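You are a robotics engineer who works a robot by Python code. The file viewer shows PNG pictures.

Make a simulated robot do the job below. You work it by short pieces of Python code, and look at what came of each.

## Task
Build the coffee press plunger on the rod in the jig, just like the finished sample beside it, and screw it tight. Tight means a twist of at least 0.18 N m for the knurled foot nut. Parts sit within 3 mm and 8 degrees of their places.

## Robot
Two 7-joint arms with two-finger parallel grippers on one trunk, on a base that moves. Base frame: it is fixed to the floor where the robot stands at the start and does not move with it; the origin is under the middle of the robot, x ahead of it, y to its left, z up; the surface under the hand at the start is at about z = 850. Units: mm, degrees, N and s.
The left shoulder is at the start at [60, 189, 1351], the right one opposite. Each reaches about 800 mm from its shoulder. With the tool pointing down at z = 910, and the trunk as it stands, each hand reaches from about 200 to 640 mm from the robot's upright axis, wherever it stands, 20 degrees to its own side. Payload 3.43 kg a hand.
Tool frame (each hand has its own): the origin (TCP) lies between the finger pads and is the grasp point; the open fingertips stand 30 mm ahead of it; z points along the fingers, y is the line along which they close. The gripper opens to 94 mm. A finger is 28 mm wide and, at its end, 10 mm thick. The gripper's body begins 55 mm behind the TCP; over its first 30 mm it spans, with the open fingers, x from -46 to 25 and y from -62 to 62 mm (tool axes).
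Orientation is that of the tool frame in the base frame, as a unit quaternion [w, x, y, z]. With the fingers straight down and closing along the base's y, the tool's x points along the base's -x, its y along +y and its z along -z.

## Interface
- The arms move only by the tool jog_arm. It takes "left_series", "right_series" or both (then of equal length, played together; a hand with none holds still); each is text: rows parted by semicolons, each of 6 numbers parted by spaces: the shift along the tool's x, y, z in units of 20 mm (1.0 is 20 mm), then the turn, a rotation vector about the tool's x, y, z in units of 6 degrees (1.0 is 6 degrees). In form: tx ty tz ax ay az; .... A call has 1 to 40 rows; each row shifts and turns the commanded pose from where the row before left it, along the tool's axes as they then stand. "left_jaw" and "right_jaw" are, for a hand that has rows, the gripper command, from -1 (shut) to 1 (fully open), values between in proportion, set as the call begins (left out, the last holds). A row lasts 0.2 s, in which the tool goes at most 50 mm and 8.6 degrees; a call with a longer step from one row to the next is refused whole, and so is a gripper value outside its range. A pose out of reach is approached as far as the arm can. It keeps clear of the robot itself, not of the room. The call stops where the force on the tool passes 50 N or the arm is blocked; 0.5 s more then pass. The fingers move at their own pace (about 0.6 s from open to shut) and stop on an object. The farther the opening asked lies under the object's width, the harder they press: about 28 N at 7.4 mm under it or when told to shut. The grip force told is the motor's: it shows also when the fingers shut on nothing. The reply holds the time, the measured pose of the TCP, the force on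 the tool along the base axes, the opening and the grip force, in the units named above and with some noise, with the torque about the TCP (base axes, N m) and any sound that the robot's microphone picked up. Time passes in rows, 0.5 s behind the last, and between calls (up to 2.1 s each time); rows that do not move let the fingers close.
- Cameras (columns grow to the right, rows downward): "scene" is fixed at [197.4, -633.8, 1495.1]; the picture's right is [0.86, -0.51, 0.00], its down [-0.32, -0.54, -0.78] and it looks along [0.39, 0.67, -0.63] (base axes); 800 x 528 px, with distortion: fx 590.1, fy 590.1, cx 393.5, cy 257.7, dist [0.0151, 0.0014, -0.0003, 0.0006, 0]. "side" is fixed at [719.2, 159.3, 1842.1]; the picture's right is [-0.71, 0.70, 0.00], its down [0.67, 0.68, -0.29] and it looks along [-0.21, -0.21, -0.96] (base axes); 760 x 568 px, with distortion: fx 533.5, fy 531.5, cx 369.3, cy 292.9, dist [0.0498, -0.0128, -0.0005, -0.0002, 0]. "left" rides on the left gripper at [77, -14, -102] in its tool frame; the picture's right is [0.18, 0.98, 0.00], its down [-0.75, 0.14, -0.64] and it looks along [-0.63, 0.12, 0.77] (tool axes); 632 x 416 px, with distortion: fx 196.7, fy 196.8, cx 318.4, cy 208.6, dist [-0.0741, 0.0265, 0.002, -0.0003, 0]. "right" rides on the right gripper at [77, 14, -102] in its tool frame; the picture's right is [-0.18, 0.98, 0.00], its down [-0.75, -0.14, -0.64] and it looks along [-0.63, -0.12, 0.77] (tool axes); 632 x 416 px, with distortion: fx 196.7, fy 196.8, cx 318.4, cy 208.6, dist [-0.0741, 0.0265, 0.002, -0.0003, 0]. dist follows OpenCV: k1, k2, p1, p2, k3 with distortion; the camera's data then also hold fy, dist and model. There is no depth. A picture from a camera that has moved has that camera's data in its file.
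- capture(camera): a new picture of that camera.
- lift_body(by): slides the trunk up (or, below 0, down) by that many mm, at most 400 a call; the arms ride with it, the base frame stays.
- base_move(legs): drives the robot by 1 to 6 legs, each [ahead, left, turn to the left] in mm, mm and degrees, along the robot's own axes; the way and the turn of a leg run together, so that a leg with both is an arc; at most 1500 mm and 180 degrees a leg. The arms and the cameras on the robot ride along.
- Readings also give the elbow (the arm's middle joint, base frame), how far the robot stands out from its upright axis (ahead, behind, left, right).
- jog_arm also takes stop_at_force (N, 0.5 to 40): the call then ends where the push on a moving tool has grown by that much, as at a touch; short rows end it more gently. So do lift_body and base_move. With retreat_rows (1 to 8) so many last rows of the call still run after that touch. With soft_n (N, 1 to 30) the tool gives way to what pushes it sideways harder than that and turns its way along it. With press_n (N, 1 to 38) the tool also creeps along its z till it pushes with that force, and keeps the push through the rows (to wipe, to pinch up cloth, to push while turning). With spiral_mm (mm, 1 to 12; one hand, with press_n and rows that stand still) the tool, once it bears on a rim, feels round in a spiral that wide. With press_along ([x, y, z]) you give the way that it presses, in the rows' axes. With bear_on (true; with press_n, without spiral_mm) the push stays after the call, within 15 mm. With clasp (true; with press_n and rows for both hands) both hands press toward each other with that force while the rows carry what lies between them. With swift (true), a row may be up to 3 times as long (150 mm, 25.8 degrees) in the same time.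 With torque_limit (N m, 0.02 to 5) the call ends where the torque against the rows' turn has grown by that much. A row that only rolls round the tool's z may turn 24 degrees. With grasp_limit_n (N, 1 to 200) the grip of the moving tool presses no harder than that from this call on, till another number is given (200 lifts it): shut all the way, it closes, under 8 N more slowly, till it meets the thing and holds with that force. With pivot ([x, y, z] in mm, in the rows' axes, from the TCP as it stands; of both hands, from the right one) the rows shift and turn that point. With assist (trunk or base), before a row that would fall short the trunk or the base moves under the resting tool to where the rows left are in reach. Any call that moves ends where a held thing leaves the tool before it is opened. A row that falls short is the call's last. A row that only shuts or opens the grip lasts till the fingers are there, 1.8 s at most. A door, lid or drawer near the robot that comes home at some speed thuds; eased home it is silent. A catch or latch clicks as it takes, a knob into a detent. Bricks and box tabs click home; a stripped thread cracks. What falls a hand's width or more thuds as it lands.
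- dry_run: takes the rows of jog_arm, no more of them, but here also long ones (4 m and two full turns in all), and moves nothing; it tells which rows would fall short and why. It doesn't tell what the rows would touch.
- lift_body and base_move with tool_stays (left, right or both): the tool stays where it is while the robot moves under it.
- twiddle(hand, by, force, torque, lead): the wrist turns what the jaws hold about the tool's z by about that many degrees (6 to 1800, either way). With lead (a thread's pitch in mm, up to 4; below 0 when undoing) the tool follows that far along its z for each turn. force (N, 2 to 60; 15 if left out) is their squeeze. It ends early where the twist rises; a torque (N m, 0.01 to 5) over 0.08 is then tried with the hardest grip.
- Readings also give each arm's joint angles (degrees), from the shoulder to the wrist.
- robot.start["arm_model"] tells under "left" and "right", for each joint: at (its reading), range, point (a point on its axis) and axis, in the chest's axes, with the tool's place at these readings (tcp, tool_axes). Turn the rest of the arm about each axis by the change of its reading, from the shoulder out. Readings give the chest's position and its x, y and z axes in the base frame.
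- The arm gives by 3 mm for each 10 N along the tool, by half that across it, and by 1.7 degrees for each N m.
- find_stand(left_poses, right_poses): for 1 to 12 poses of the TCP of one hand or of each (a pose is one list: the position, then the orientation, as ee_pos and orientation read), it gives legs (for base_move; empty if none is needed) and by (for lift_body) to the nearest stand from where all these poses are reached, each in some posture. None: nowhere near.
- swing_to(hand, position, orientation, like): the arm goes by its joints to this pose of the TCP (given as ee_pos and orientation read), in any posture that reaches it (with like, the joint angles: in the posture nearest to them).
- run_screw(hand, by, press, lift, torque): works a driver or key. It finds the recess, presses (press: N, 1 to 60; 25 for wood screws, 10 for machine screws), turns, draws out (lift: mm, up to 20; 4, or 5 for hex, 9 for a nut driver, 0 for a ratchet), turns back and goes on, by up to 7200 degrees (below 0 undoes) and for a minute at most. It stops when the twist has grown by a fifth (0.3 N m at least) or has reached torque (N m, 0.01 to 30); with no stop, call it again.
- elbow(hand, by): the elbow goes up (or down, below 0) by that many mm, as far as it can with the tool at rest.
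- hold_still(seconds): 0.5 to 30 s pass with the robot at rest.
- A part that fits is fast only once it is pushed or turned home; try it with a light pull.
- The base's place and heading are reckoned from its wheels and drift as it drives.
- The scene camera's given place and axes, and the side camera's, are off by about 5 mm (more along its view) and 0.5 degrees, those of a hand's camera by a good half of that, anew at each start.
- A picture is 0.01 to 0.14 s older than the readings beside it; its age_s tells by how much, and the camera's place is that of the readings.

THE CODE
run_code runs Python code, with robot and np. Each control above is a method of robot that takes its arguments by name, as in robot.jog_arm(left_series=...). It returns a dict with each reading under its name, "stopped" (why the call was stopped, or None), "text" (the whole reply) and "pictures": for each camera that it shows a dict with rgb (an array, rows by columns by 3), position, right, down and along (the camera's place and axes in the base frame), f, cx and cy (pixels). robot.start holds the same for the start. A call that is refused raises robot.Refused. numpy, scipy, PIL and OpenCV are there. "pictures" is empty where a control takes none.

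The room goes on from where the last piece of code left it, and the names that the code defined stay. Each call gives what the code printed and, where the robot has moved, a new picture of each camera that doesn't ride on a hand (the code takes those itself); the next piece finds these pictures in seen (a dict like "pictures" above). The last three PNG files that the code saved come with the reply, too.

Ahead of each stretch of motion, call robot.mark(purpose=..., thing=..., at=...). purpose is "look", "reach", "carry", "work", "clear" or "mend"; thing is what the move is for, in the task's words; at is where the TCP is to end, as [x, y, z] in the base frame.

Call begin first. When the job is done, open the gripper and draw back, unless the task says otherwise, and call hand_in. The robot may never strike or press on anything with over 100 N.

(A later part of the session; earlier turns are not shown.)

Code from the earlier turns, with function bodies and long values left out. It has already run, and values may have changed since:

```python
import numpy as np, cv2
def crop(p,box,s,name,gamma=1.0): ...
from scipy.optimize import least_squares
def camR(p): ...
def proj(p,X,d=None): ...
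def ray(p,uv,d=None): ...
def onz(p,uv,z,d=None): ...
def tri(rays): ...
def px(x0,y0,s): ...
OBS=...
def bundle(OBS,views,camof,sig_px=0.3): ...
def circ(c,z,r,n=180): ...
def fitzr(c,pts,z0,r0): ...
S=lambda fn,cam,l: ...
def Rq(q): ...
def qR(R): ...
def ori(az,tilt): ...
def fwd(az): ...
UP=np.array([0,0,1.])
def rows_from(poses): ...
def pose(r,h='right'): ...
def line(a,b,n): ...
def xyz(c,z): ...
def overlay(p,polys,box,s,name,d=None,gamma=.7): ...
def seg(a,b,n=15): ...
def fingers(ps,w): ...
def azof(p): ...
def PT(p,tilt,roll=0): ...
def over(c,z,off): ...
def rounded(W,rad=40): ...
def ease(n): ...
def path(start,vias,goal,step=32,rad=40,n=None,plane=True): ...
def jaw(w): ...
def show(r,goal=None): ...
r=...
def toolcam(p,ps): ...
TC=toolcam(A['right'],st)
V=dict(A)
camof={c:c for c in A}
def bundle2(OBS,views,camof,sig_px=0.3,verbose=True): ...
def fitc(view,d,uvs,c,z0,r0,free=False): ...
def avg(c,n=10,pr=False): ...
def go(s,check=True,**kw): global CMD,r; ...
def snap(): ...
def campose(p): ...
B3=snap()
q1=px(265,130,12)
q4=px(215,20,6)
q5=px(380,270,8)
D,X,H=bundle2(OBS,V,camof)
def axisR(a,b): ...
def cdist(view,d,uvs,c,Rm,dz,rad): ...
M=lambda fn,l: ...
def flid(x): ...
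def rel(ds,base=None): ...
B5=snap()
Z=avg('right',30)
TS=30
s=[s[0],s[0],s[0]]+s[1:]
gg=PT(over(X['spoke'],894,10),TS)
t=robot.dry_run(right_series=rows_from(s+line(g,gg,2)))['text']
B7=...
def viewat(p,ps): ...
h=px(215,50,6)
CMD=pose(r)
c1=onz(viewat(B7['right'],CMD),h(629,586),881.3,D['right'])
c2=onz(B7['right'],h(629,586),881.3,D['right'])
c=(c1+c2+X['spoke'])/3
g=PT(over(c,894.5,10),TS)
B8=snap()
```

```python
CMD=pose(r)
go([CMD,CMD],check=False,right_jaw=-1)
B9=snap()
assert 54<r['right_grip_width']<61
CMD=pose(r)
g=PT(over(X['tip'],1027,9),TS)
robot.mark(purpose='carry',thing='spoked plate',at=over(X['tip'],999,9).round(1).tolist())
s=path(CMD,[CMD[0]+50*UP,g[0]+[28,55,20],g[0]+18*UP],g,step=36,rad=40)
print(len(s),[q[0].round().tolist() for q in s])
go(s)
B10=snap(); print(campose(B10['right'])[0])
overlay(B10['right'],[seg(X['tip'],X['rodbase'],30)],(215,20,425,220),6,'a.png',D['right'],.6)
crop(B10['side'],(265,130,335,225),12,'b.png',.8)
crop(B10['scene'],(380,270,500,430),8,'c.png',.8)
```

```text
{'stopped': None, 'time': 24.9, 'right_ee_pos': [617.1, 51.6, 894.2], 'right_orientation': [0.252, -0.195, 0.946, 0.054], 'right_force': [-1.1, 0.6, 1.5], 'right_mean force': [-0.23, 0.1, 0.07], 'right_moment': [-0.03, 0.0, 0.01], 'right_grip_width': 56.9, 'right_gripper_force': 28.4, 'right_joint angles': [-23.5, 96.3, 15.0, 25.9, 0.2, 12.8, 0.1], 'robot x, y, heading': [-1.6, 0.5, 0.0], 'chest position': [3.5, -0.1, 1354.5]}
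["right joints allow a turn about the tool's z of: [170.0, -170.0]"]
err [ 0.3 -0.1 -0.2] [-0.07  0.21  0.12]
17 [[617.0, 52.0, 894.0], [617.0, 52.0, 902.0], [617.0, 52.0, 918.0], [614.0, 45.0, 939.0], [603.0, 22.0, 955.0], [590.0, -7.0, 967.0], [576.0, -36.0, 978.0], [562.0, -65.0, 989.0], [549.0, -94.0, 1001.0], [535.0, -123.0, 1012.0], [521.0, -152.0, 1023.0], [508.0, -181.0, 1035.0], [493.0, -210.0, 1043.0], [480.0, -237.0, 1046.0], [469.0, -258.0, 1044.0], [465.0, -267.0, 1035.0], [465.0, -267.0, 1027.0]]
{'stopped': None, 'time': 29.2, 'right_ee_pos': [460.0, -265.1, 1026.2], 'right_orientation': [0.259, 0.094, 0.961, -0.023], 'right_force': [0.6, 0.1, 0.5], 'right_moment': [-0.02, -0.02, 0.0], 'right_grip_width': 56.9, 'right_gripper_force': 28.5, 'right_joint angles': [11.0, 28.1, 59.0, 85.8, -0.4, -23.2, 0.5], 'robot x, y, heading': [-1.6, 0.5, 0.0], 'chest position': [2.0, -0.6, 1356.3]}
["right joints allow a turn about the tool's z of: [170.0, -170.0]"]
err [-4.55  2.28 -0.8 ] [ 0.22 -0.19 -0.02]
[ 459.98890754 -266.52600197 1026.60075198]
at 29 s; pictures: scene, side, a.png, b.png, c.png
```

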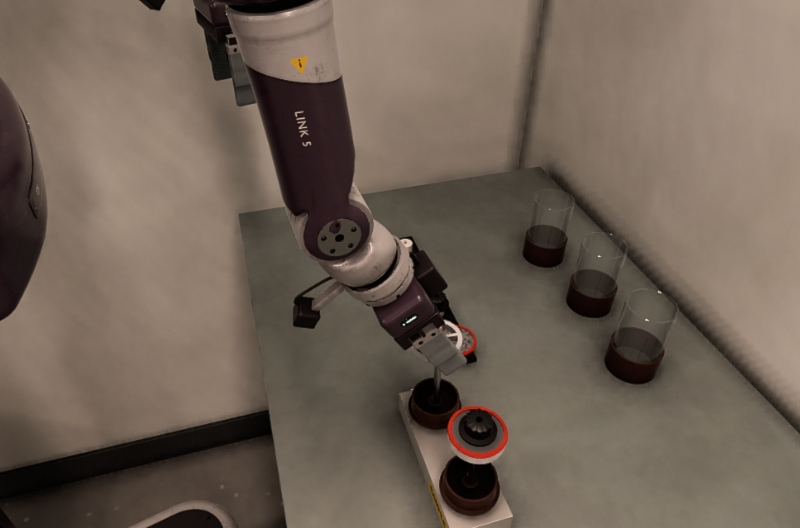

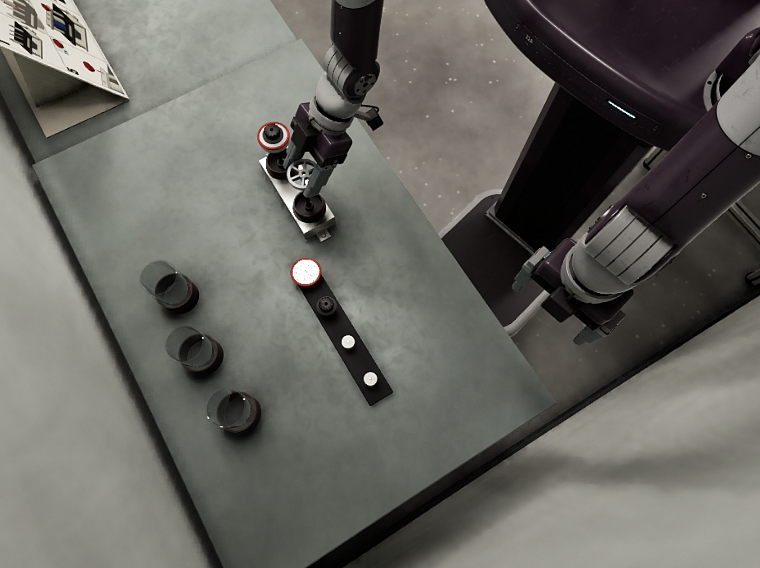

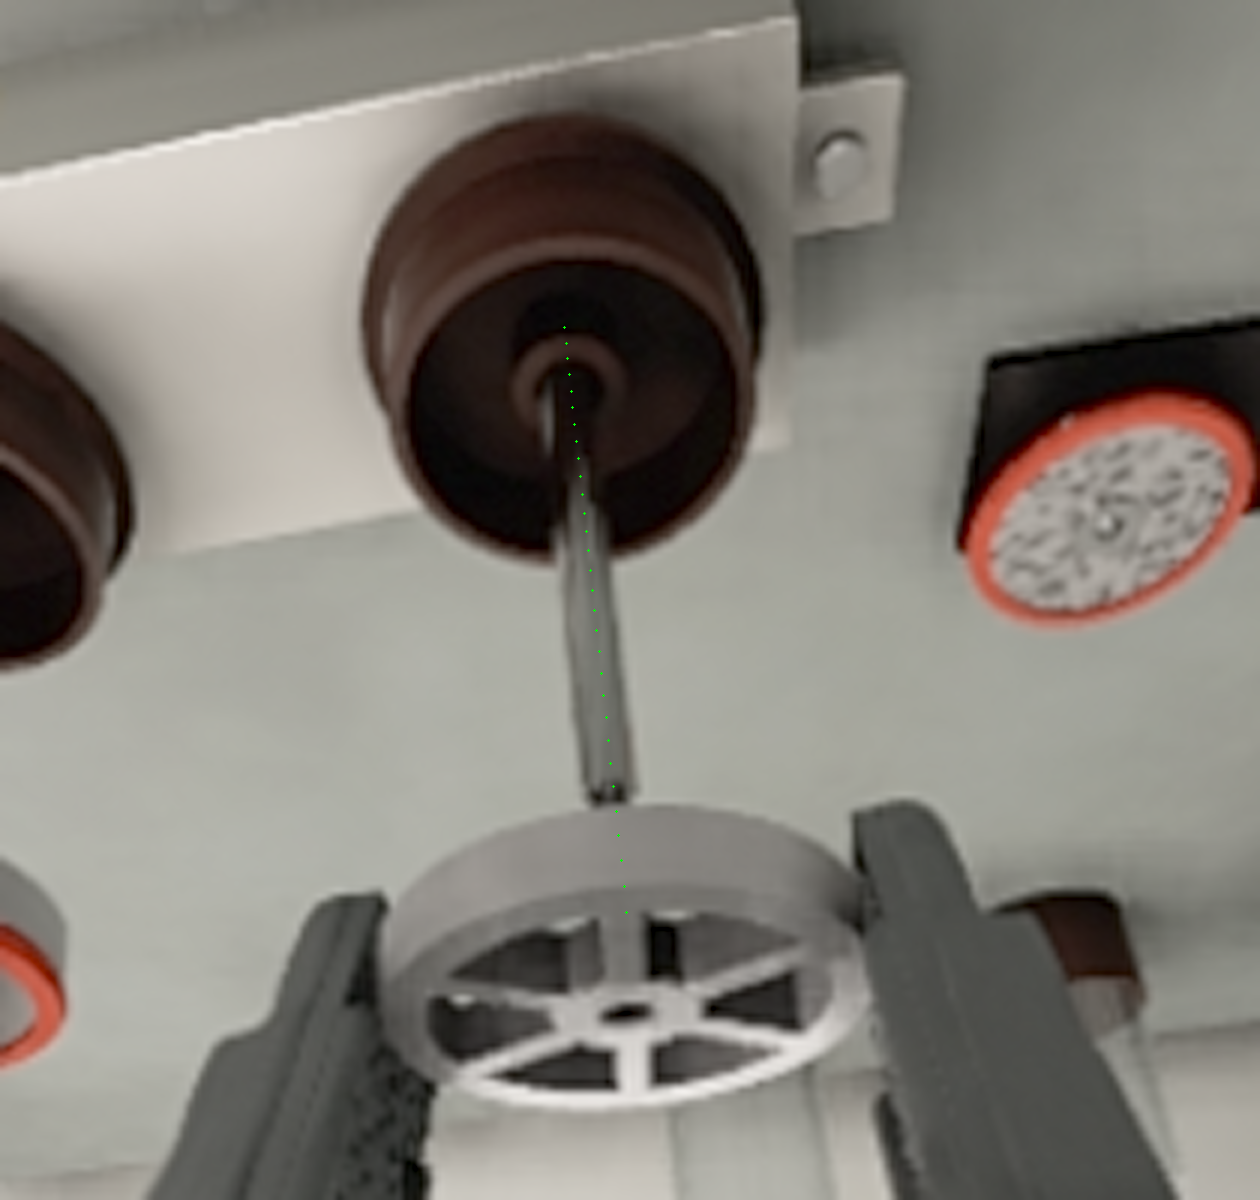

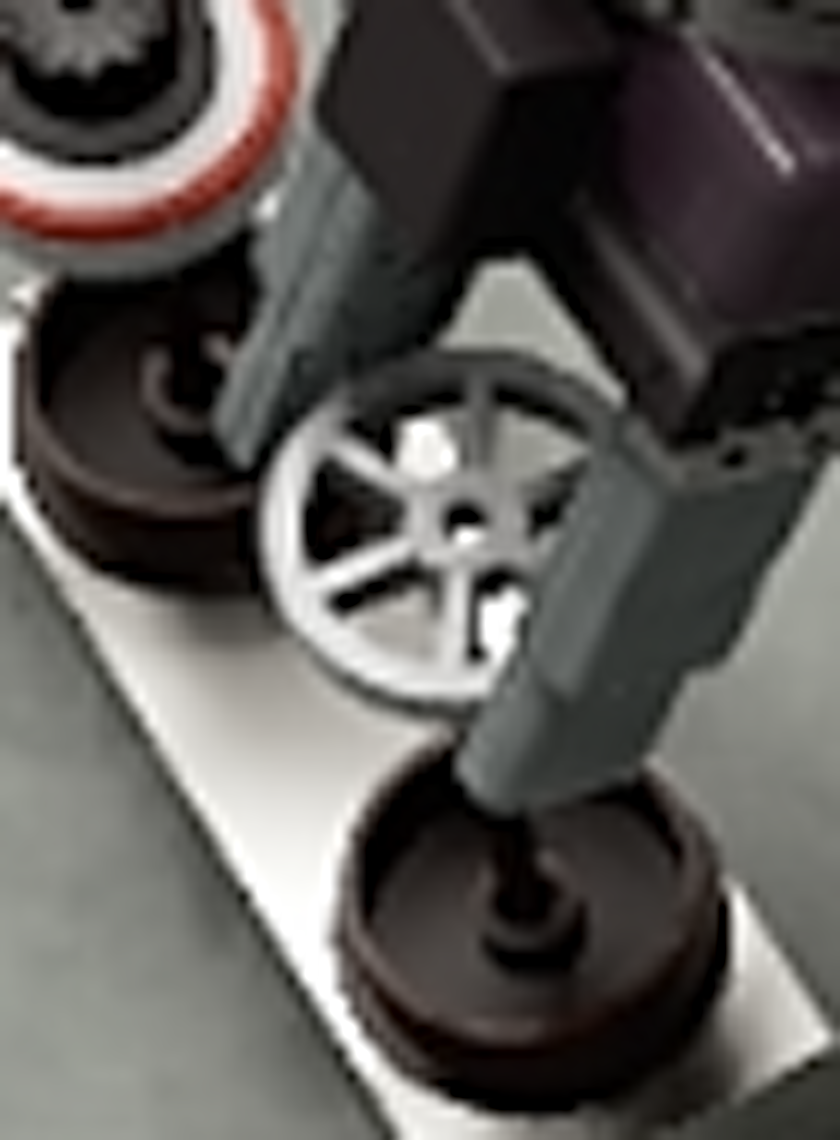

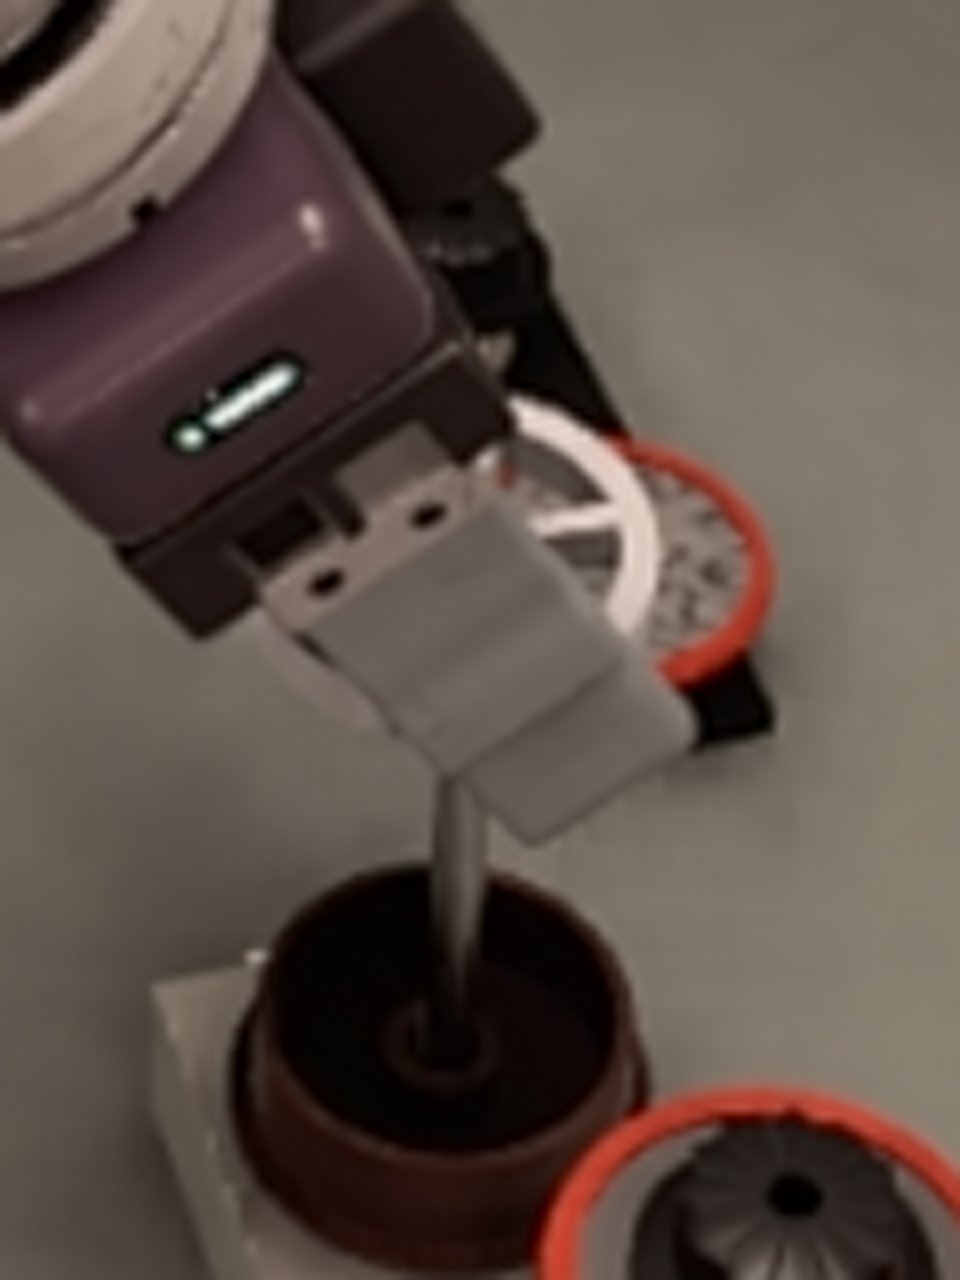

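```python
from scipy.ndimage import map_coordinates
def edgepts(view,d,c,Rm,dz,rad,angs,w=1.6):
    t=np.radians(angs); f=lambda t:proj(view,np.c_[rad*np.cos(t),rad*np.sin(t),np.full(len(t),dz)]@Rm.T+c,d)
    Q=f(t); T=f(t+.01)-f(t-.01); N=np.c_[T[:,1],-T[:,0]]; N/=np.linalg.norm(N,axis=1)[:,None]
    ss=np.arange(-w-.5,w+.51,.1); Pp=Q[:,None,:]+ss[None,:,None]*N[:,None,:]
    I=map_coordinates(view['rgbf'].mean(2) if 'ch' not in view else view['ch'],[Pp[...,1],Pp[...,0]],order=3)
    G=np.abs(I[:,10:]-I[:,:-10]); sm=ss[5:-5]; out=[]
    for q,n,g in zip(Q,N,G):
        i=g.argmax()
        if 0<i<len(g)-1 and g[i]>5: out.append(q+sm[i]*n)
    return out
def arc(view,d,c,dz,a,b,step=5):
    an=[np.degrees(np.arctan2(*(onz(view,u,c[2]+dz,d)-c)[[1,0]])) for u in (a,b)]
    dl=(an[1]-an[0]+180)%360-180
    return list(an[0]+np.linspace(0,dl,max(2,int(abs(dl)/step))))
def fitpart(specs,x0,extra=None,tilt_sig=1.5,its=3):
    x=np.array(x0,float); keys=sorted(set(sp[0] for sp in specs)); x=np.r_[x,np.zeros(len(keys))]
    for it in range(its):
        E=[edgepts(v,d,x[:3],axisR(*x[3:5]),dz,rad,an) for k,v,d,dz,rad,an in specs]
        def f(x,parts=False):
            res=[np.array(cdist(v,d,e,x[:3],axisR(*x[3:5]),dz,rad))-x[5+keys.index(k)] for (k,v,d,dz,rad,an),e in zip(specs,E)]
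            if parts: return res
            return np.r_[np.concatenate(res)/.4,x[3:5]/tilt_sig,x[5:]/.15,extra(x) if extra else []]
        x=least_squares(f,x,loss='soft_l1',diff_step=None,x_scale=1).x
    print('fit',x.round(2).tolist(),keys,[(sp[0],len(e),round(float(np.mean(e)),2),round(float(np.std(e)),2)) for sp,e in zip(specs,f(x,True)) if len(e)])
    return x
def reloc(view,pts):
    def f(h): return np.r_[np.ravel([(proj(view,Xw,D['right']+h)[0]-uv)/sg for Xw,uv,sg in pts]),h/[.7,.7,.7,.15,.15,.15]]
    s=least_squares(f,np.zeros(6)); print('reloc',s.x.round(2),s.fun[:-6].round(1)); return D['right']+s.x
h5=px(215,50,6)
V['r5']=B5['right']; camof['r5']='right'; V['r10']=B10['right']; camof['r10']='right'
OBS['tip']['r5']=h5(647,1022); OBS['rodbase']['r5']=h5(542,186); OBS['j1']['r5']=h5(821,285); OBS['mesh']['r5']=h5(1170,341)
OBS['j2']['r10']=q4(797,15); OBS['bolt']['r10']=q4(841,168); OBS['mesh']['r10']=q4(1108,521); OBS['shoulder']['r10']=q4(609,789); OBS['j1']['r10']=q4(791,443)
D,X,H=bundle2(OBS,V,camof,verbose=False)
for n in('tip','shoulder','rodbase','mesh','nut'): print(n,X[n].round(2))
print(H['r10'].round(2),H['r5'].round(2))
d10=D['right']+H['r10']
c0=tri([ray(B10['right'],q4(626,1012),d10),ray(B10['side'],q1(467,525),D['side'])]); print('centre',c0.round(2))
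hv,sv,cv_=B10['right'],B10['side'],B10['scene']
AN=dict(ht=arc(hv,d10,c0,0,q4(470,1092),q4(830,1030)),hb=arc(hv,d10,c0,-9.3,q4(410,905),q4(570,812))+arc(hv,d10,c0,-9.3,q4(650,805),q4(835,860)),
 st=arc(sv,D['side'],c0,0,q1(300,415),q1(262,560))+arc(sv,D['side'],c0,0,q1(460,347),q1(595,385)),
 sb=arc(sv,D['side'],c0,-9.3,q1(300,655),q1(440,720)),
 ct=arc(cv_,D['scene'],c0,0,q5(525,394),q5(600,432))+arc(cv_,D['scene'],c0,0,q5(640,485),q5(655,590)),
 cb=arc(cv_,D['scene'],c0,-9.3,q5(262,645),q5(370,732)))
def spokefit(B,d,x0,uv=None):
    hv,sv,cv_=B['right'],B['side'],B['scene']
    return fitpart([('h',hv,d,0,29,AN['ht']),('h',hv,d,-9.3,29,AN['hb']),('s',sv,D['side'],0,29,AN['st']),('s',sv,D['side'],-9.3,29,AN['sb']),('c',cv_,D['scene'],0,29,AN['ct']),('c',cv_,D['scene'],-9.3,29,AN['cb'])],x0,
       extra=lambda x:(proj(hv,x[:3],d)[0]-q4(626,1012))/.2)
xs=spokefit(B10,d10,np.r_[c0,0,0])
cs=lambda x,l:[circ([0,0],dz,rad,60)@axisR(*x[3:5]).T+x[:3] for dz,rad in l]
overlay(hv,cs(xs,[(0,29),(-9.3,29),(0,3.3)])+[seg(X['tip'],X['rodbase'],30)],(255,110,375,220),10,'a.png',d10,.7)
overlay(sv,cs(xs,[(0,29),(-9.3,29),(0,3.3)]),(280,150,325,200),20,'b.png',D['side'],.8)
overlay(cv_,cs(xs,[(0,29),(-9.3,29)])+[seg(X['tip'],X['rodbase'],30)],(400,310,480,400),12,'c.png',D['scene'],.8)
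```

```text
tip [ 472.89 -269.42  997.29]
shoulder [ 473.12 -269.35  977.66]
rodbase [ 473.04 -269.56  883.4 ]
mesh [ 567.16 -178.93  874.85]
nut [ 586.11 -101.14  889.9 ]
[ 0.17  0.02  0.01 -0.08  0.    0.07] [ 0.28 -0.4  -0.18  0.14  0.1  -0.01]
centre [ 467.72 -267.88 1013.59]
fit [468.38, -267.76, 1013.66, 3.43, 1.12, 0.13, -0.13, 0.1] ['c', 'h', 's'] [('h', 20, -0.25, 0.65), ('h', 19, 0.1, 0.26), ('s', 16, 0.23, 0.2), ('s', 6, -0.77, 0.18), ('c', 11, 0.37, 0.35), ('c', 6, -0.34, 0.17)]
at 29 s; pictures: a.png, b.png, c.png
```

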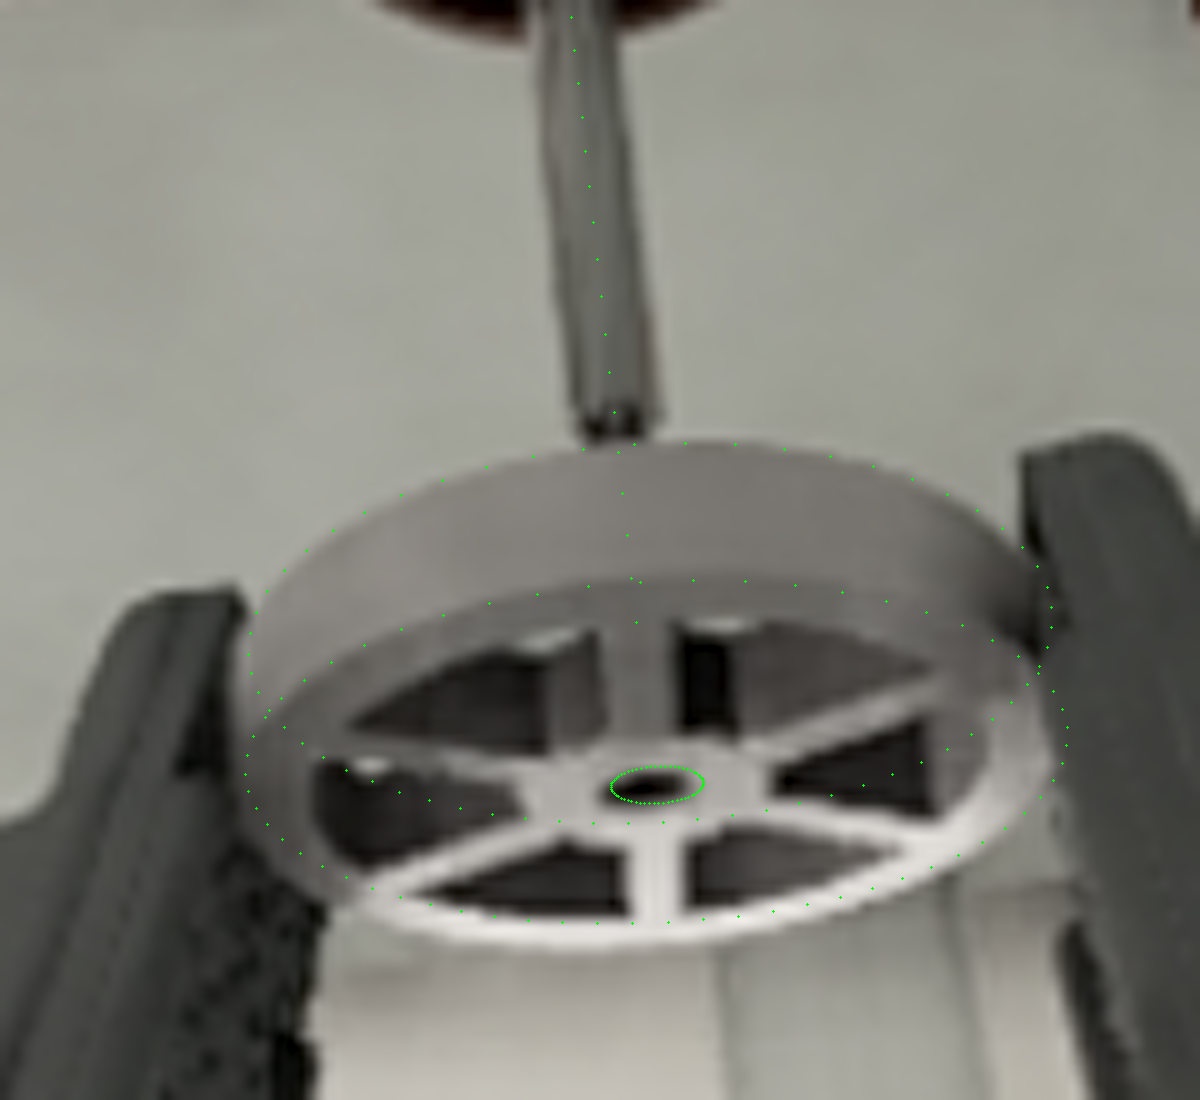

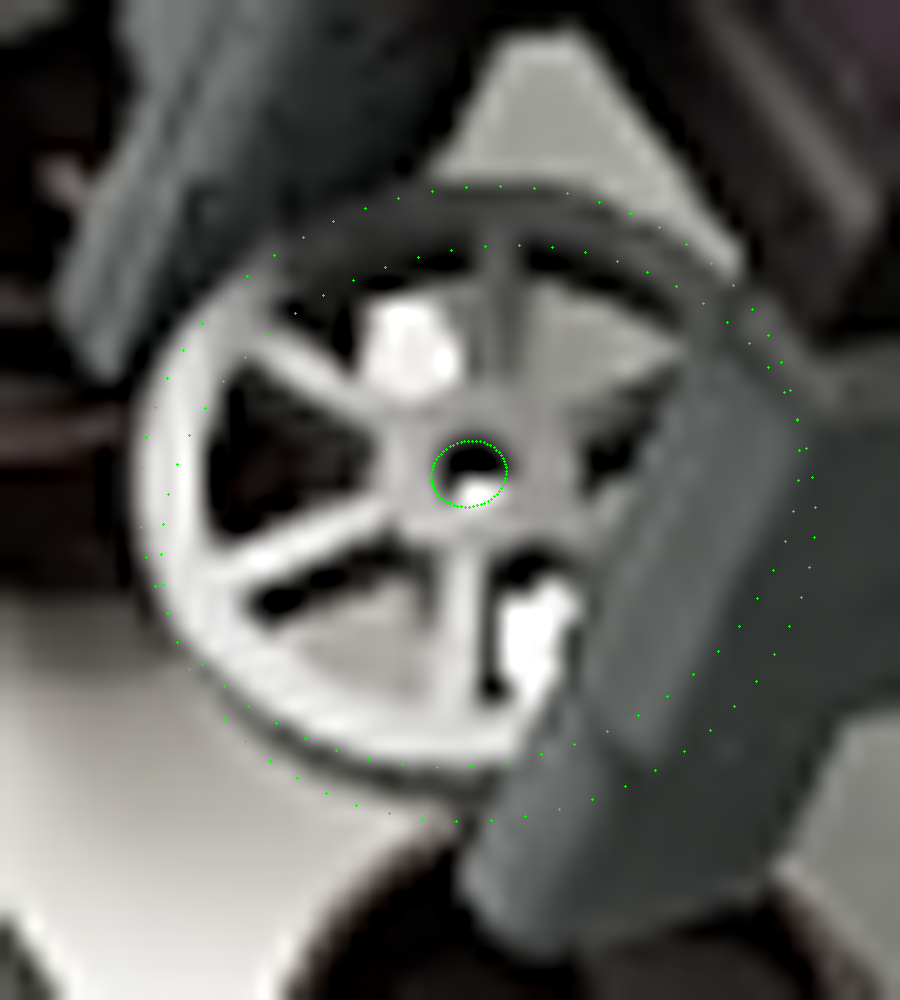

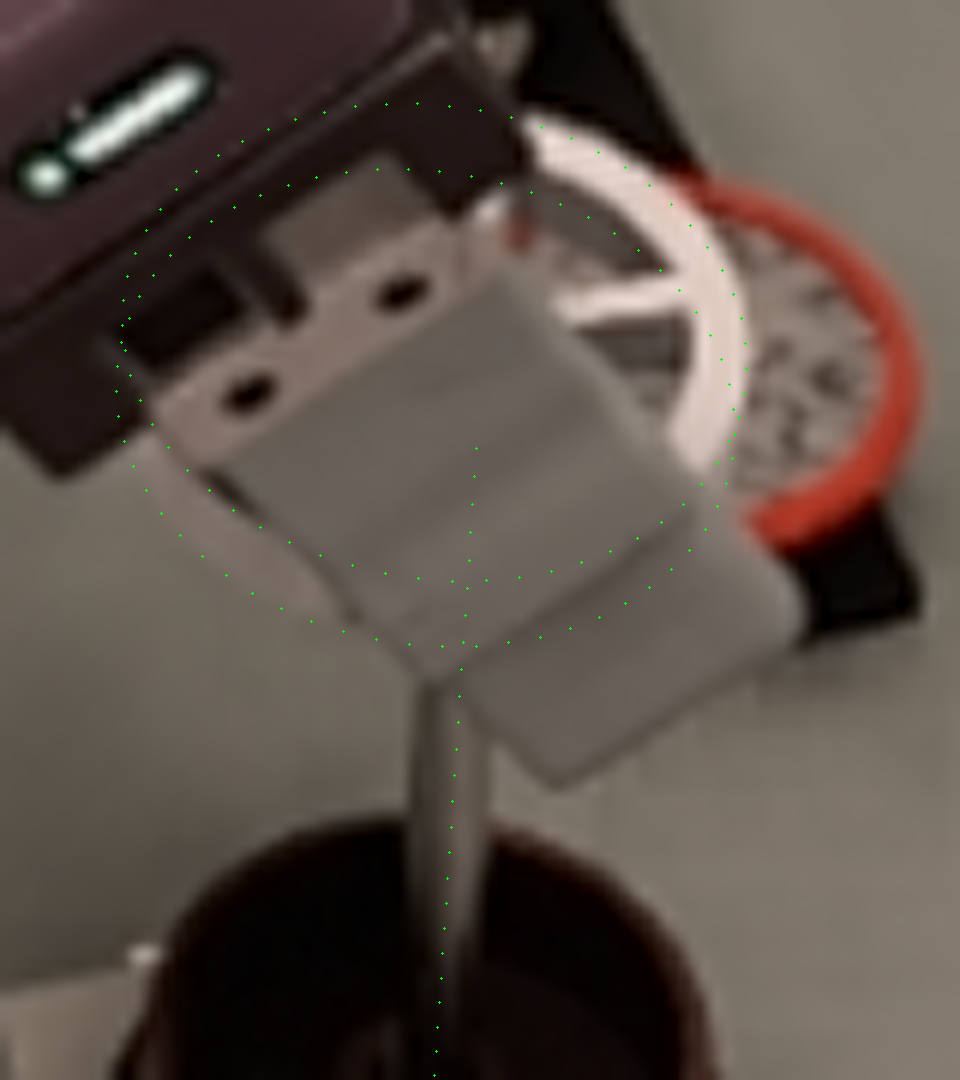

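```python
ha=px(255,110,10); sb2=px(280,150,20); cb2=px(400,310,12)
HT=M(ha,[(380,918),(480,943),(600,951),(720,940),(850,908),(960,862),(1035,790),(700,575),(500,598),(880,598),(350,655)])
HB=M(ha,[(300,552),(420,484),(540,453),(700,441),(830,455),(950,497)])
HI=M(ha,[(312,790),(470,900),(560,914),(760,898),(830,880),(990,730),(450,668),(830,631)])
def fsp(x,parts=False):
    c=x[:3]; Rm=axisR(x[3],x[4]); ro,th,ri=x[5:8]
    res=[list((proj(hv,c,d10)[0]-ha(650,786))*2),cdist(hv,d10,HT,c,Rm,0,ro),cdist(hv,d10,HB,c,Rm,-th,ro),cdist(hv,d10,HI,c,Rm,0,ri),
     cdist(sv,D['side'],M(sb2,[(135,470),(190,315),(490,183),(640,213),(430,765),(300,727)]),c,Rm,0,ro),
     cdist(sv,D['side'],M(sb2,[(420,803),(310,766),(240,708)]),c,Rm,-th,ro),
     cdist(sv,D['side'],M(sb2,[(205,480),(400,255),(580,255)]),c,Rm,0,ri),
     list(proj(sv,c,D['side'])[0]-sb2(472,472)),
     cdist(cv_,D['scene'],M(cb2,[(560,119),(650,166),(725,255),(748,340),(738,420)]),c,Rm,0,ro),
     cdist(cv_,D['scene'],M(cb2,[(570,182),(640,224),(692,350)]),c,Rm,0,ri),
     cdist(cv_,D['scene'],M(cb2,[(160,500),(220,562),(300,611)]),c,Rm,-th,ro)]
    return res if parts else np.r_[np.concatenate(res),x[3:5]*.2]
s_=least_squares(fsp,np.r_[c0,0,0,29,9,24]); xs=s_.x; print(xs.round(2))
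for e in fsp(xs,True): print(np.round(e,1))
print('needed',(X['tip']-xs[:3]).round(2))
```

```text
[ 4.68320e+02 -2.68160e+02  1.01421e+03  1.41000e+00 -6.20000e-01
  2.89200e+01  9.23000e+00  2.36800e+01]
[0.4 1.3]
[ 0.5  0.7  0.7  0.5  0.2  0.2 -0.5 -0.3 -0.2 -0.7 -0.3]
[ 0.5  0.4  0.1 -0.1 -0.1  0. ]
[ 0.5 -0.6 -0.5 -0.5 -0.4  0.8 -0.5  0.2]
[-0.1  0.1 -0.2  0.2  0.3 -0. ]
[-0.4 -0.6 -0.9]
[-0.6 -0.7 -0.3]
[-0.3 -0.2]
[ 0.9  0.9  0.3 -0.1  0.1]
[-0.1  0.4 -0. ]
[-0.4 -0.5 -0.2]
needed [  4.57  -1.26 -16.92]
at 29 s; pictures: none, as the robot has not moved
```

```python
def track(v0,v1,box):
    a=v0['rgbf'].mean(2).astype(np.float32); b=v1['rgbf'].mean(2).astype(np.float32)
    T=a[box[1]:box[3],box[0]:box[2]]; m=30
    Rr=cv2.matchTemplate(b[box[1]-m:box[3]+m,box[0]-m:box[2]+m],T,cv2.TM_CCOEFF_NORMED); i=np.unravel_index(Rr.argmax(),Rr.shape)
    yy,xx=np.mgrid[box[1]:box[3],box[0]:box[2]]
    sub=b[box[1]-m-4:box[3]+m+4,box[0]-m-4:box[2]+m+4].astype(float)
    f=lambda x:(map_coordinates(sub,[yy+x[1]-(box[1]-m-4),xx+x[0]-(box[0]-m-4)],order=3)*x[2]-T).ravel()
    s=least_squares(f,[i[1]-m+.01,i[0]-m+.01,1],loss='soft_l1',f_scale=5); return s.x[:2]
def moved(Ba,Bb,boxc,boxs,Pc,Ps):
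    dc_=track(Ba['scene'],Bb['scene'],boxc); ds_=track(Ba['side'],Bb['side'],boxs)
    f=lambda x:np.r_[(proj(Ba['scene'],Pc+x,D['scene'])-proj(Ba['scene'],Pc,D['scene']))[0]-dc_,(proj(Ba['side'],Ps+x,D['side'])-proj(Ba['side'],Ps,D['side']))[0]-ds_]
    s=least_squares(f,np.zeros(3)); print('moved',s.x.round(2),s.fun.round(2)); return s.x
CMD=pose(r)
go(rel([(2.6,-.7,-1.2),(4.6,-1.3,-3.5)]))
B11=snap()
Pc=onz(B10['scene'],(430,342),1065,D['scene']); Ps=onz(B10['side'],(318,160),1065,D['side'])
mv=moved(B10,B11,(412,328,442,352),(306,140,334,166),Pc,Ps)
print(campose(B11['right'])[0]-campose(B10['right'])[0],pose(r)[0]-pose(B10['r'])[0])
x11=xs.copy(); x11[:3]+=mv; print('needed',(X['tip']-x11[:3]).round(2))
overlay(dict(B10['right'],rgbf=B11['right']['rgbf']),[seg(c0,c0-100*UP,50)],(255,110,375,220),10,'a.png',d10,.7)
overlay(B11['side'],[seg(X['tip']+13*UP,X['rodbase'],2),[X['tip']]],(280,150,325,200),20,'b.png',D['side'],.8)
```

```text
{'stopped': None, 'time': 30.1, 'right_ee_pos': [465.3, -268.2, 1023.6], 'right_orientation': [0.259, 0.094, 0.961, -0.023], 'right_force': [-0.5, 0.1, 0.5], 'right_moment': [0.02, 0.04, 0.0], 'right_grip_width': 56.9, 'right_gripper_force': 28.0, 'right_joint angles': [11.3, 29.5, 58.5, 84.4, -0.9, -22.7, 0.7], 'robot x, y, heading': [-1.6, 0.5, 0.0], 'chest position': [2.1, -0.6, 1356.3]}
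["right joints allow a turn about the tool's z of: [170.0, -170.0]"]
err [ 0.7 -1.8  0.9] [0. 0. 0.]
moved [ 5.63 -2.48 -3.39] [ 0.08  0.    0.13 -0.02]
[ 6.01632234 -2.73094721 -3.03816786] [ 5.3 -3.1 -2.6]
needed [ -1.06   1.22 -13.54]
at 30 s; pictures: scene, side, a.png, b.png
```

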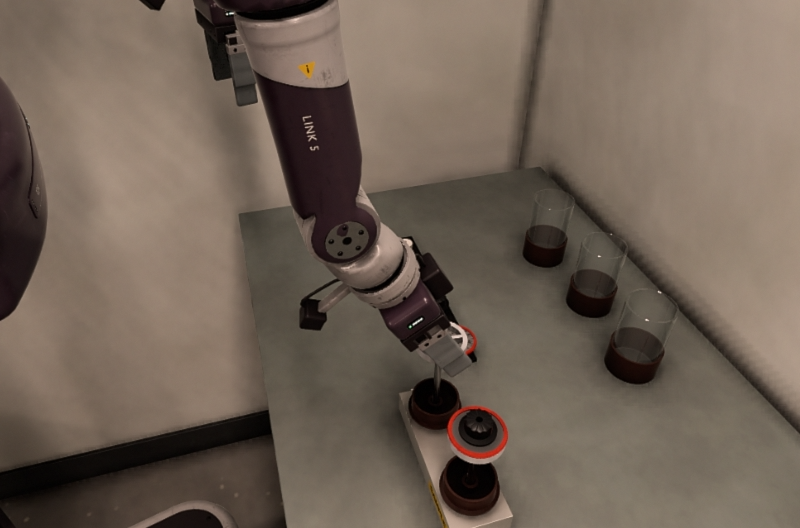

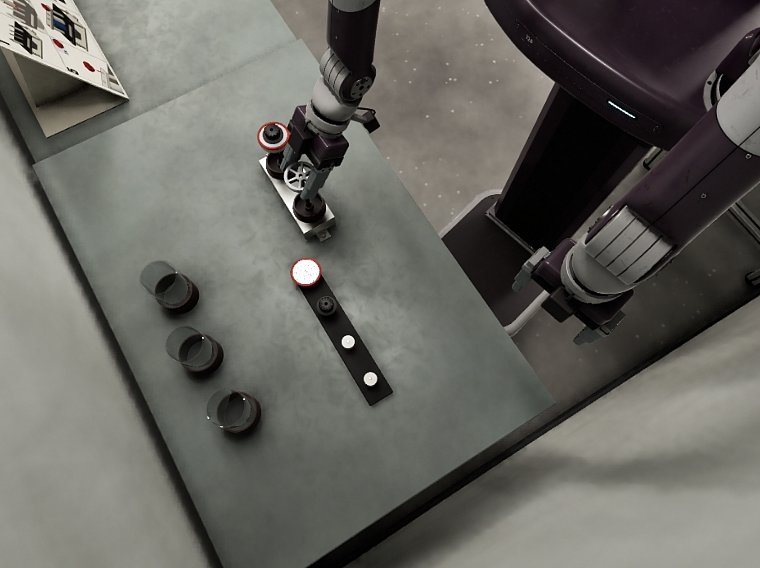

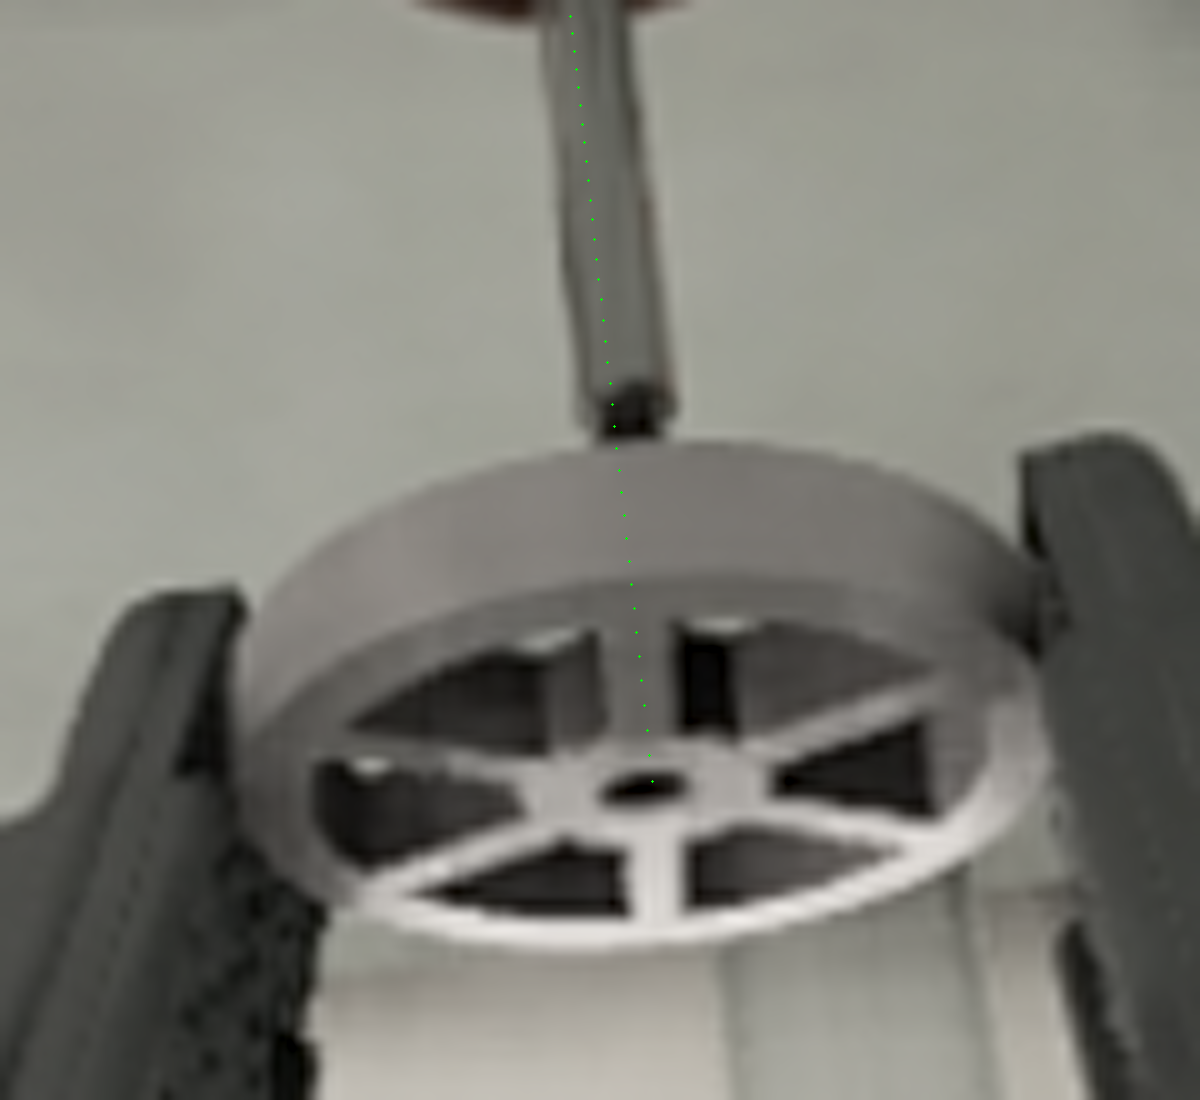

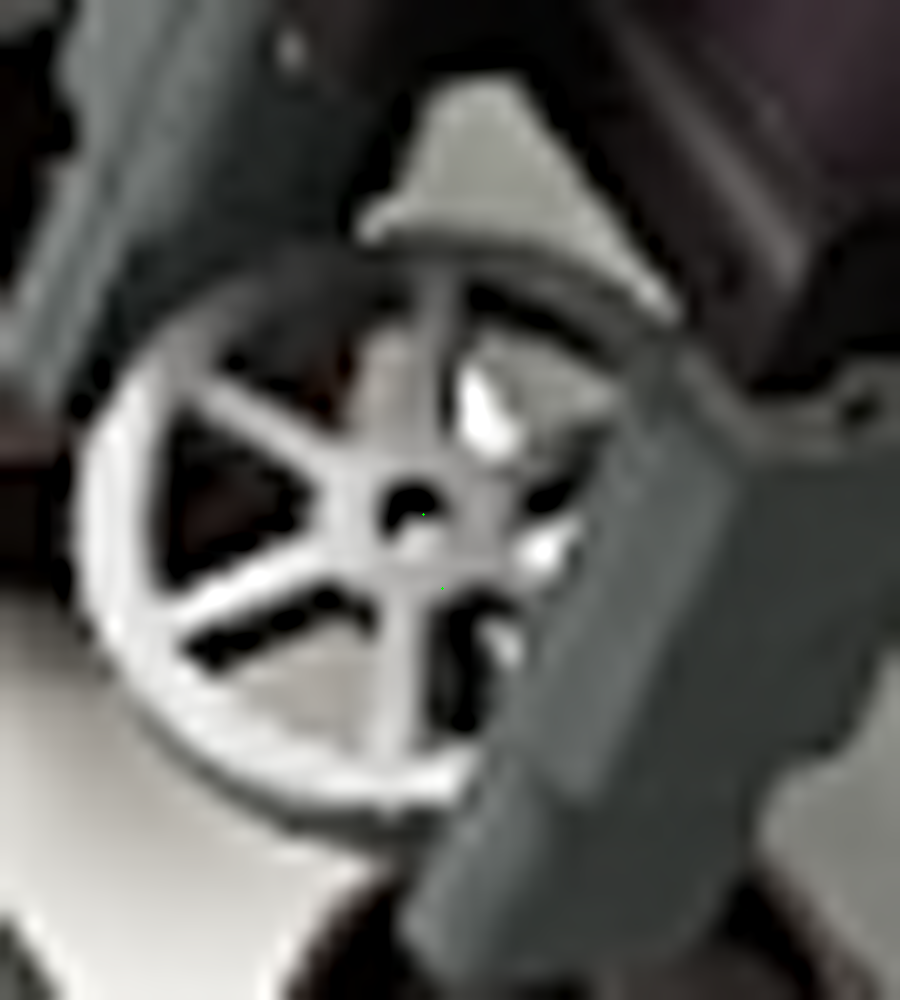

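```python
CMD=pose(r)
go(rel([(-.6,1.1,-1)]+[(-.6,1.1,-z) for z in (2,3,4,5,6,8,11,14,17,20,22,23.2,24.2,25.2,26.2,27)]),stop_at_force=3)
B12=snap()
overlay(dict(B10['right'],rgbf=B12['right']['rgbf']),[seg(c0,c0-100*UP,50)],(255,110,375,220),10,'a.png',d10,.7)
mv=moved(B10,B12,(412,328,442,352),(306,140,334,166),Pc,Ps); print('needed',(X['tip']-xs[:3]-mv).round(2))
```

```text
{'stopped': "stopped in row 15 (right hand): the force on the tool changed by as much as was asked; the commanded pose now lies on the row's line, as far along as the tool got", 'time': 33.6, 'right_ee_pos': [465.8, -267.6, 998.5], 'right_orientation': [0.259, 0.094, 0.961, -0.023], 'right_force': [0.5, 0.3, -0.5], 'right_moment': [0.0, 0.04, -0.02], 'right_grip_width': 56.9, 'right_gripper_force': 28.1, 'right_joint angles': [11.0, 34.2, 58.9, 81.0, -0.4, -24.3, 0.6], 'robot x, y, heading': [-1.6, 0.5, 0.0], 'chest position': [2.1, -0.6, 1356.3]}
["right joints allow a turn about the tool's z of: [170.0, -170.0]", "stopped in row 15 (right hand): the force on the tool changed by as much as was asked; the commanded pose now lies on the row's line, as far along as the tool got"]
err [ 1.1 -0.5  1.9] [0. 0. 0.]
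moved [  5.44  -1.31 -26.62] [ 0.03  0.    0.05 -0.01]
needed [-0.87  0.05  9.7 ]
at 34 s; pictures: scene, side, a.png
```

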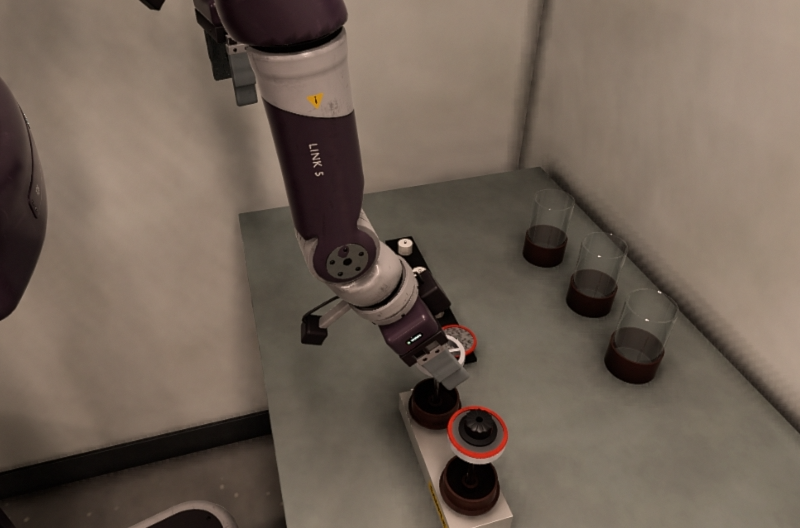

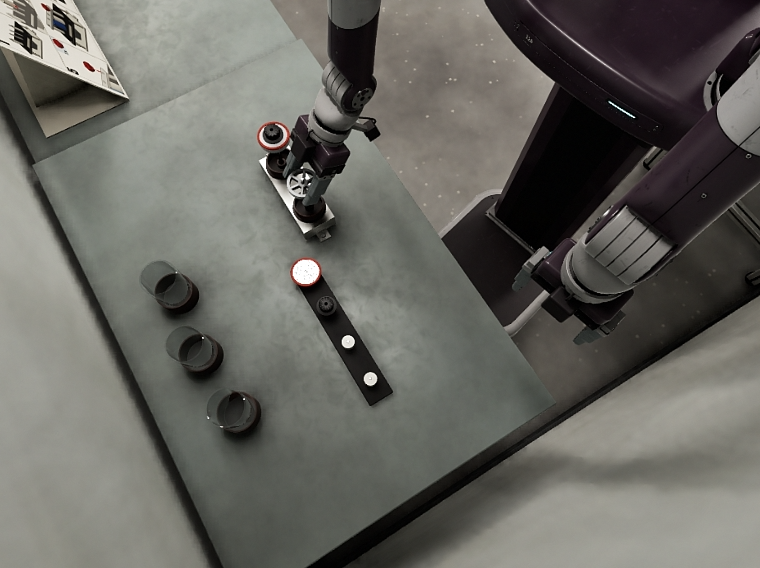

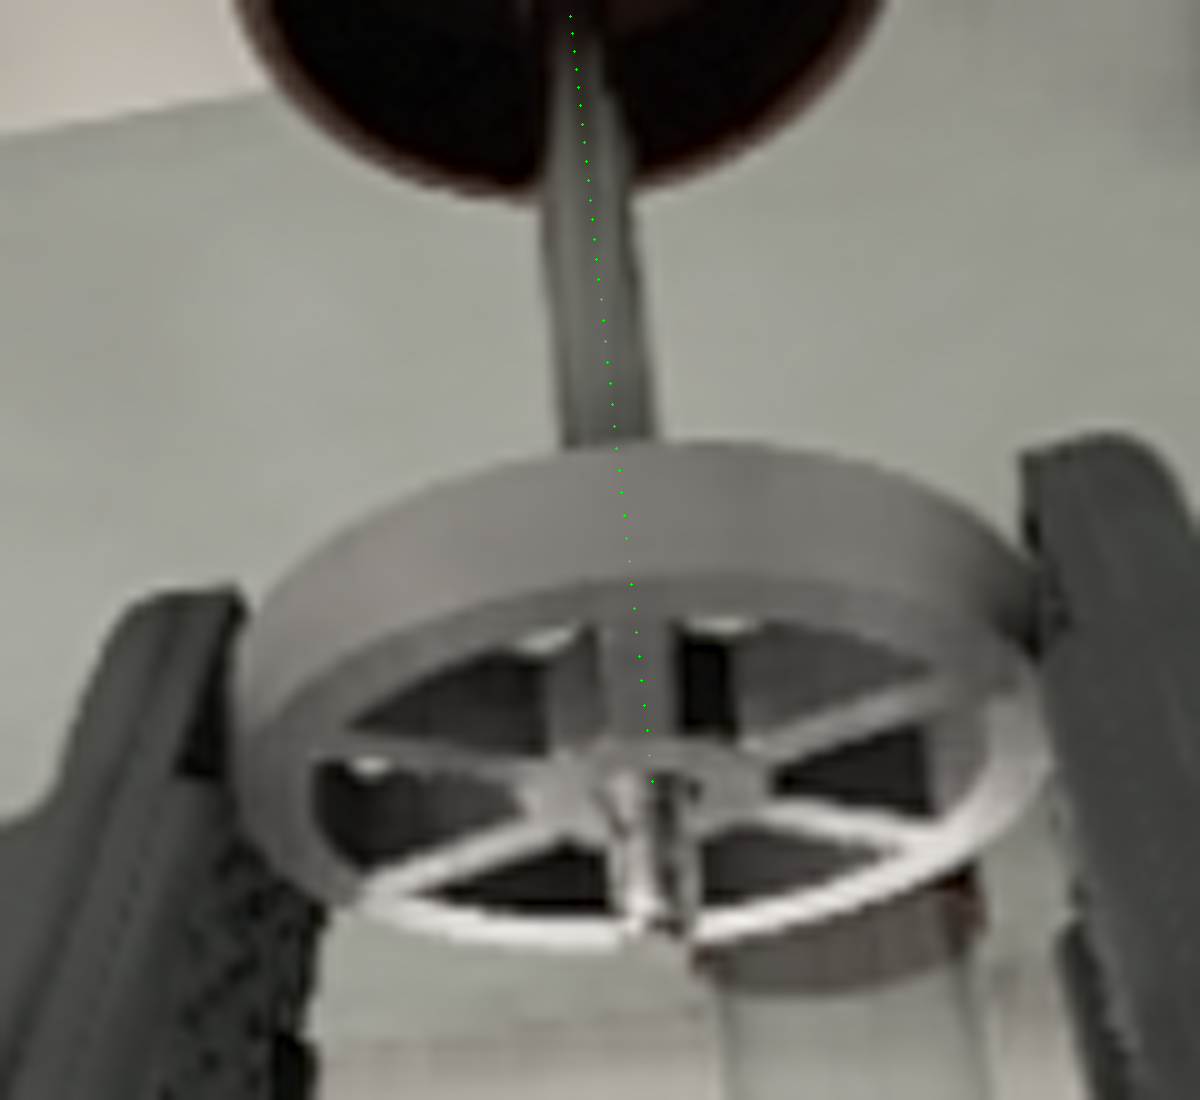

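```python
CMD=pose(r)
g=PT(xyz(X['mesh'],928),0); gg=PT(xyz(X['mesh'],899.5),0)
s=path(CMD,[CMD[0]+[-4,1,58],g[0]+[-30,-22,115],g[0]+[0,0,45]],g,step=30,rad=28)
print([q[0].round().tolist() for q in s])
def clear(s,w,obs):
    out=[]
    for a,b in zip(s[:-1],s[1:]):
        for ps in line(a,b,3):
            Q=np.vstack(fingers(ps,w)+[np.array([[77+i,14+j,-102+k] for i in(-8,22) for j in(-18,18) for k in(-25,10)])@ps[1].T+ps[0]])
            out.append([min(np.hypot(np.maximum(np.linalg.norm(Q[:,:2]-c[:2],axis=1)-rr,0),np.maximum(Q[:,2]-zt,0))) for c,rr,zt in obs])
    return np.min(out,0).round(1)
obs=[(X['tip'],29.5,987),(X['tip'],3,998.5),(X['snut'],30.5,1009),(X['nut'],19,890)]
print(clear(s,74,obs))
t=robot.dry_run(right_series=rows_from(s+line(g,gg,2)))['text']; print(t)
if t.startswith('every') and clear(s,74,obs).min()>5:
    robot.mark(purpose='clear',thing='spoked plate',at=CMD[0].round(1).tolist())
    go([CMD,CMD],check=False,right_jaw=jaw(74))
    robot.mark(purpose='reach',thing='mesh disc',at=gg[0].round(1).tolist())
    go(s)
    B13=snap(); Mx=X['mesh']
    overlay(B13['right'],[circ(Mx,874.5,30,60),[Mx],[X['nut']]]+fingers(campose(B13['right']),74),(235,90,445,250),6,'a.png',D['right'],.7)
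    overlay(B13['scene'],[circ(X['tip'],987,29,60)],(390,310,520,480),7,'c.png',D['scene'],.7)
```

```text
[[466.0, -268.0, 998.0], [465.0, -267.0, 1006.0], [464.0, -267.0, 1022.0], [466.0, -264.0, 1046.0], [485.0, -247.0, 1052.0], [506.0, -228.0, 1049.0], [527.0, -210.0, 1043.0], [544.0, -196.0, 1026.0], [555.0, -188.0, 1001.0], [564.0, -181.0, 976.0], [567.0, -179.0, 952.0], [567.0, -179.0, 936.0], [567.0, -179.0, 928.0]]
[ 6.9 22.4 32.9 14.5]
every row is in reach
{'stopped': None, 'time': 34.3, 'right_ee_pos': [465.9, -267.2, 998.5], 'right_orientation': [0.258, 0.094, 0.961, -0.023], 'right_force': [-0.2, 0.1, 0.3], 'right_mean force': [0.02, -0.06, 0.1], 'right_moment': [0.0, -0.04, 0.02], 'right_grip_width': 74.0, 'right_gripper_force': 0.0, 'right_joint angles': [10.9, 34.2, 58.9, 80.9, -0.3, -24.2, 0.5], 'robot x, y, heading': [-1.6, 0.5, 0.0], 'chest position': [2.1, -0.6, 1356.3]}
["right joints allow a turn about the tool's z of: [170.0, -170.0]"]
err [0.1 0.4 0. ] [ 0.01  0.11 -0.  ]
{'stopped': None, 'time': 37.1, 'right_ee_pos': [568.7, -177.9, 929.1], 'right_orientation': [0.0, -0.01, 1.0, -0.003], 'right_force': [0.2, 0.7, 0.3], 'right_moment': [-0.02, -0.03, -0.02], 'right_grip_width': 74.0, 'right_gripper_force': 0.2, 'right_joint angles': [-1.4, 80.4, 18.6, 41.9, -0.4, 38.9, 0.6], 'robot x, y, heading': [-1.6, 0.5, 0.0], 'chest position': [2.7, 0.4, 1355.5]}
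["right joints allow a turn about the tool's z of: [170.0, -170.0]"]
err [1.54 1.03 1.1 ] [-0.34 -0.    0.09]
at 37 s; pictures: scene, side, a.png, c.png
```

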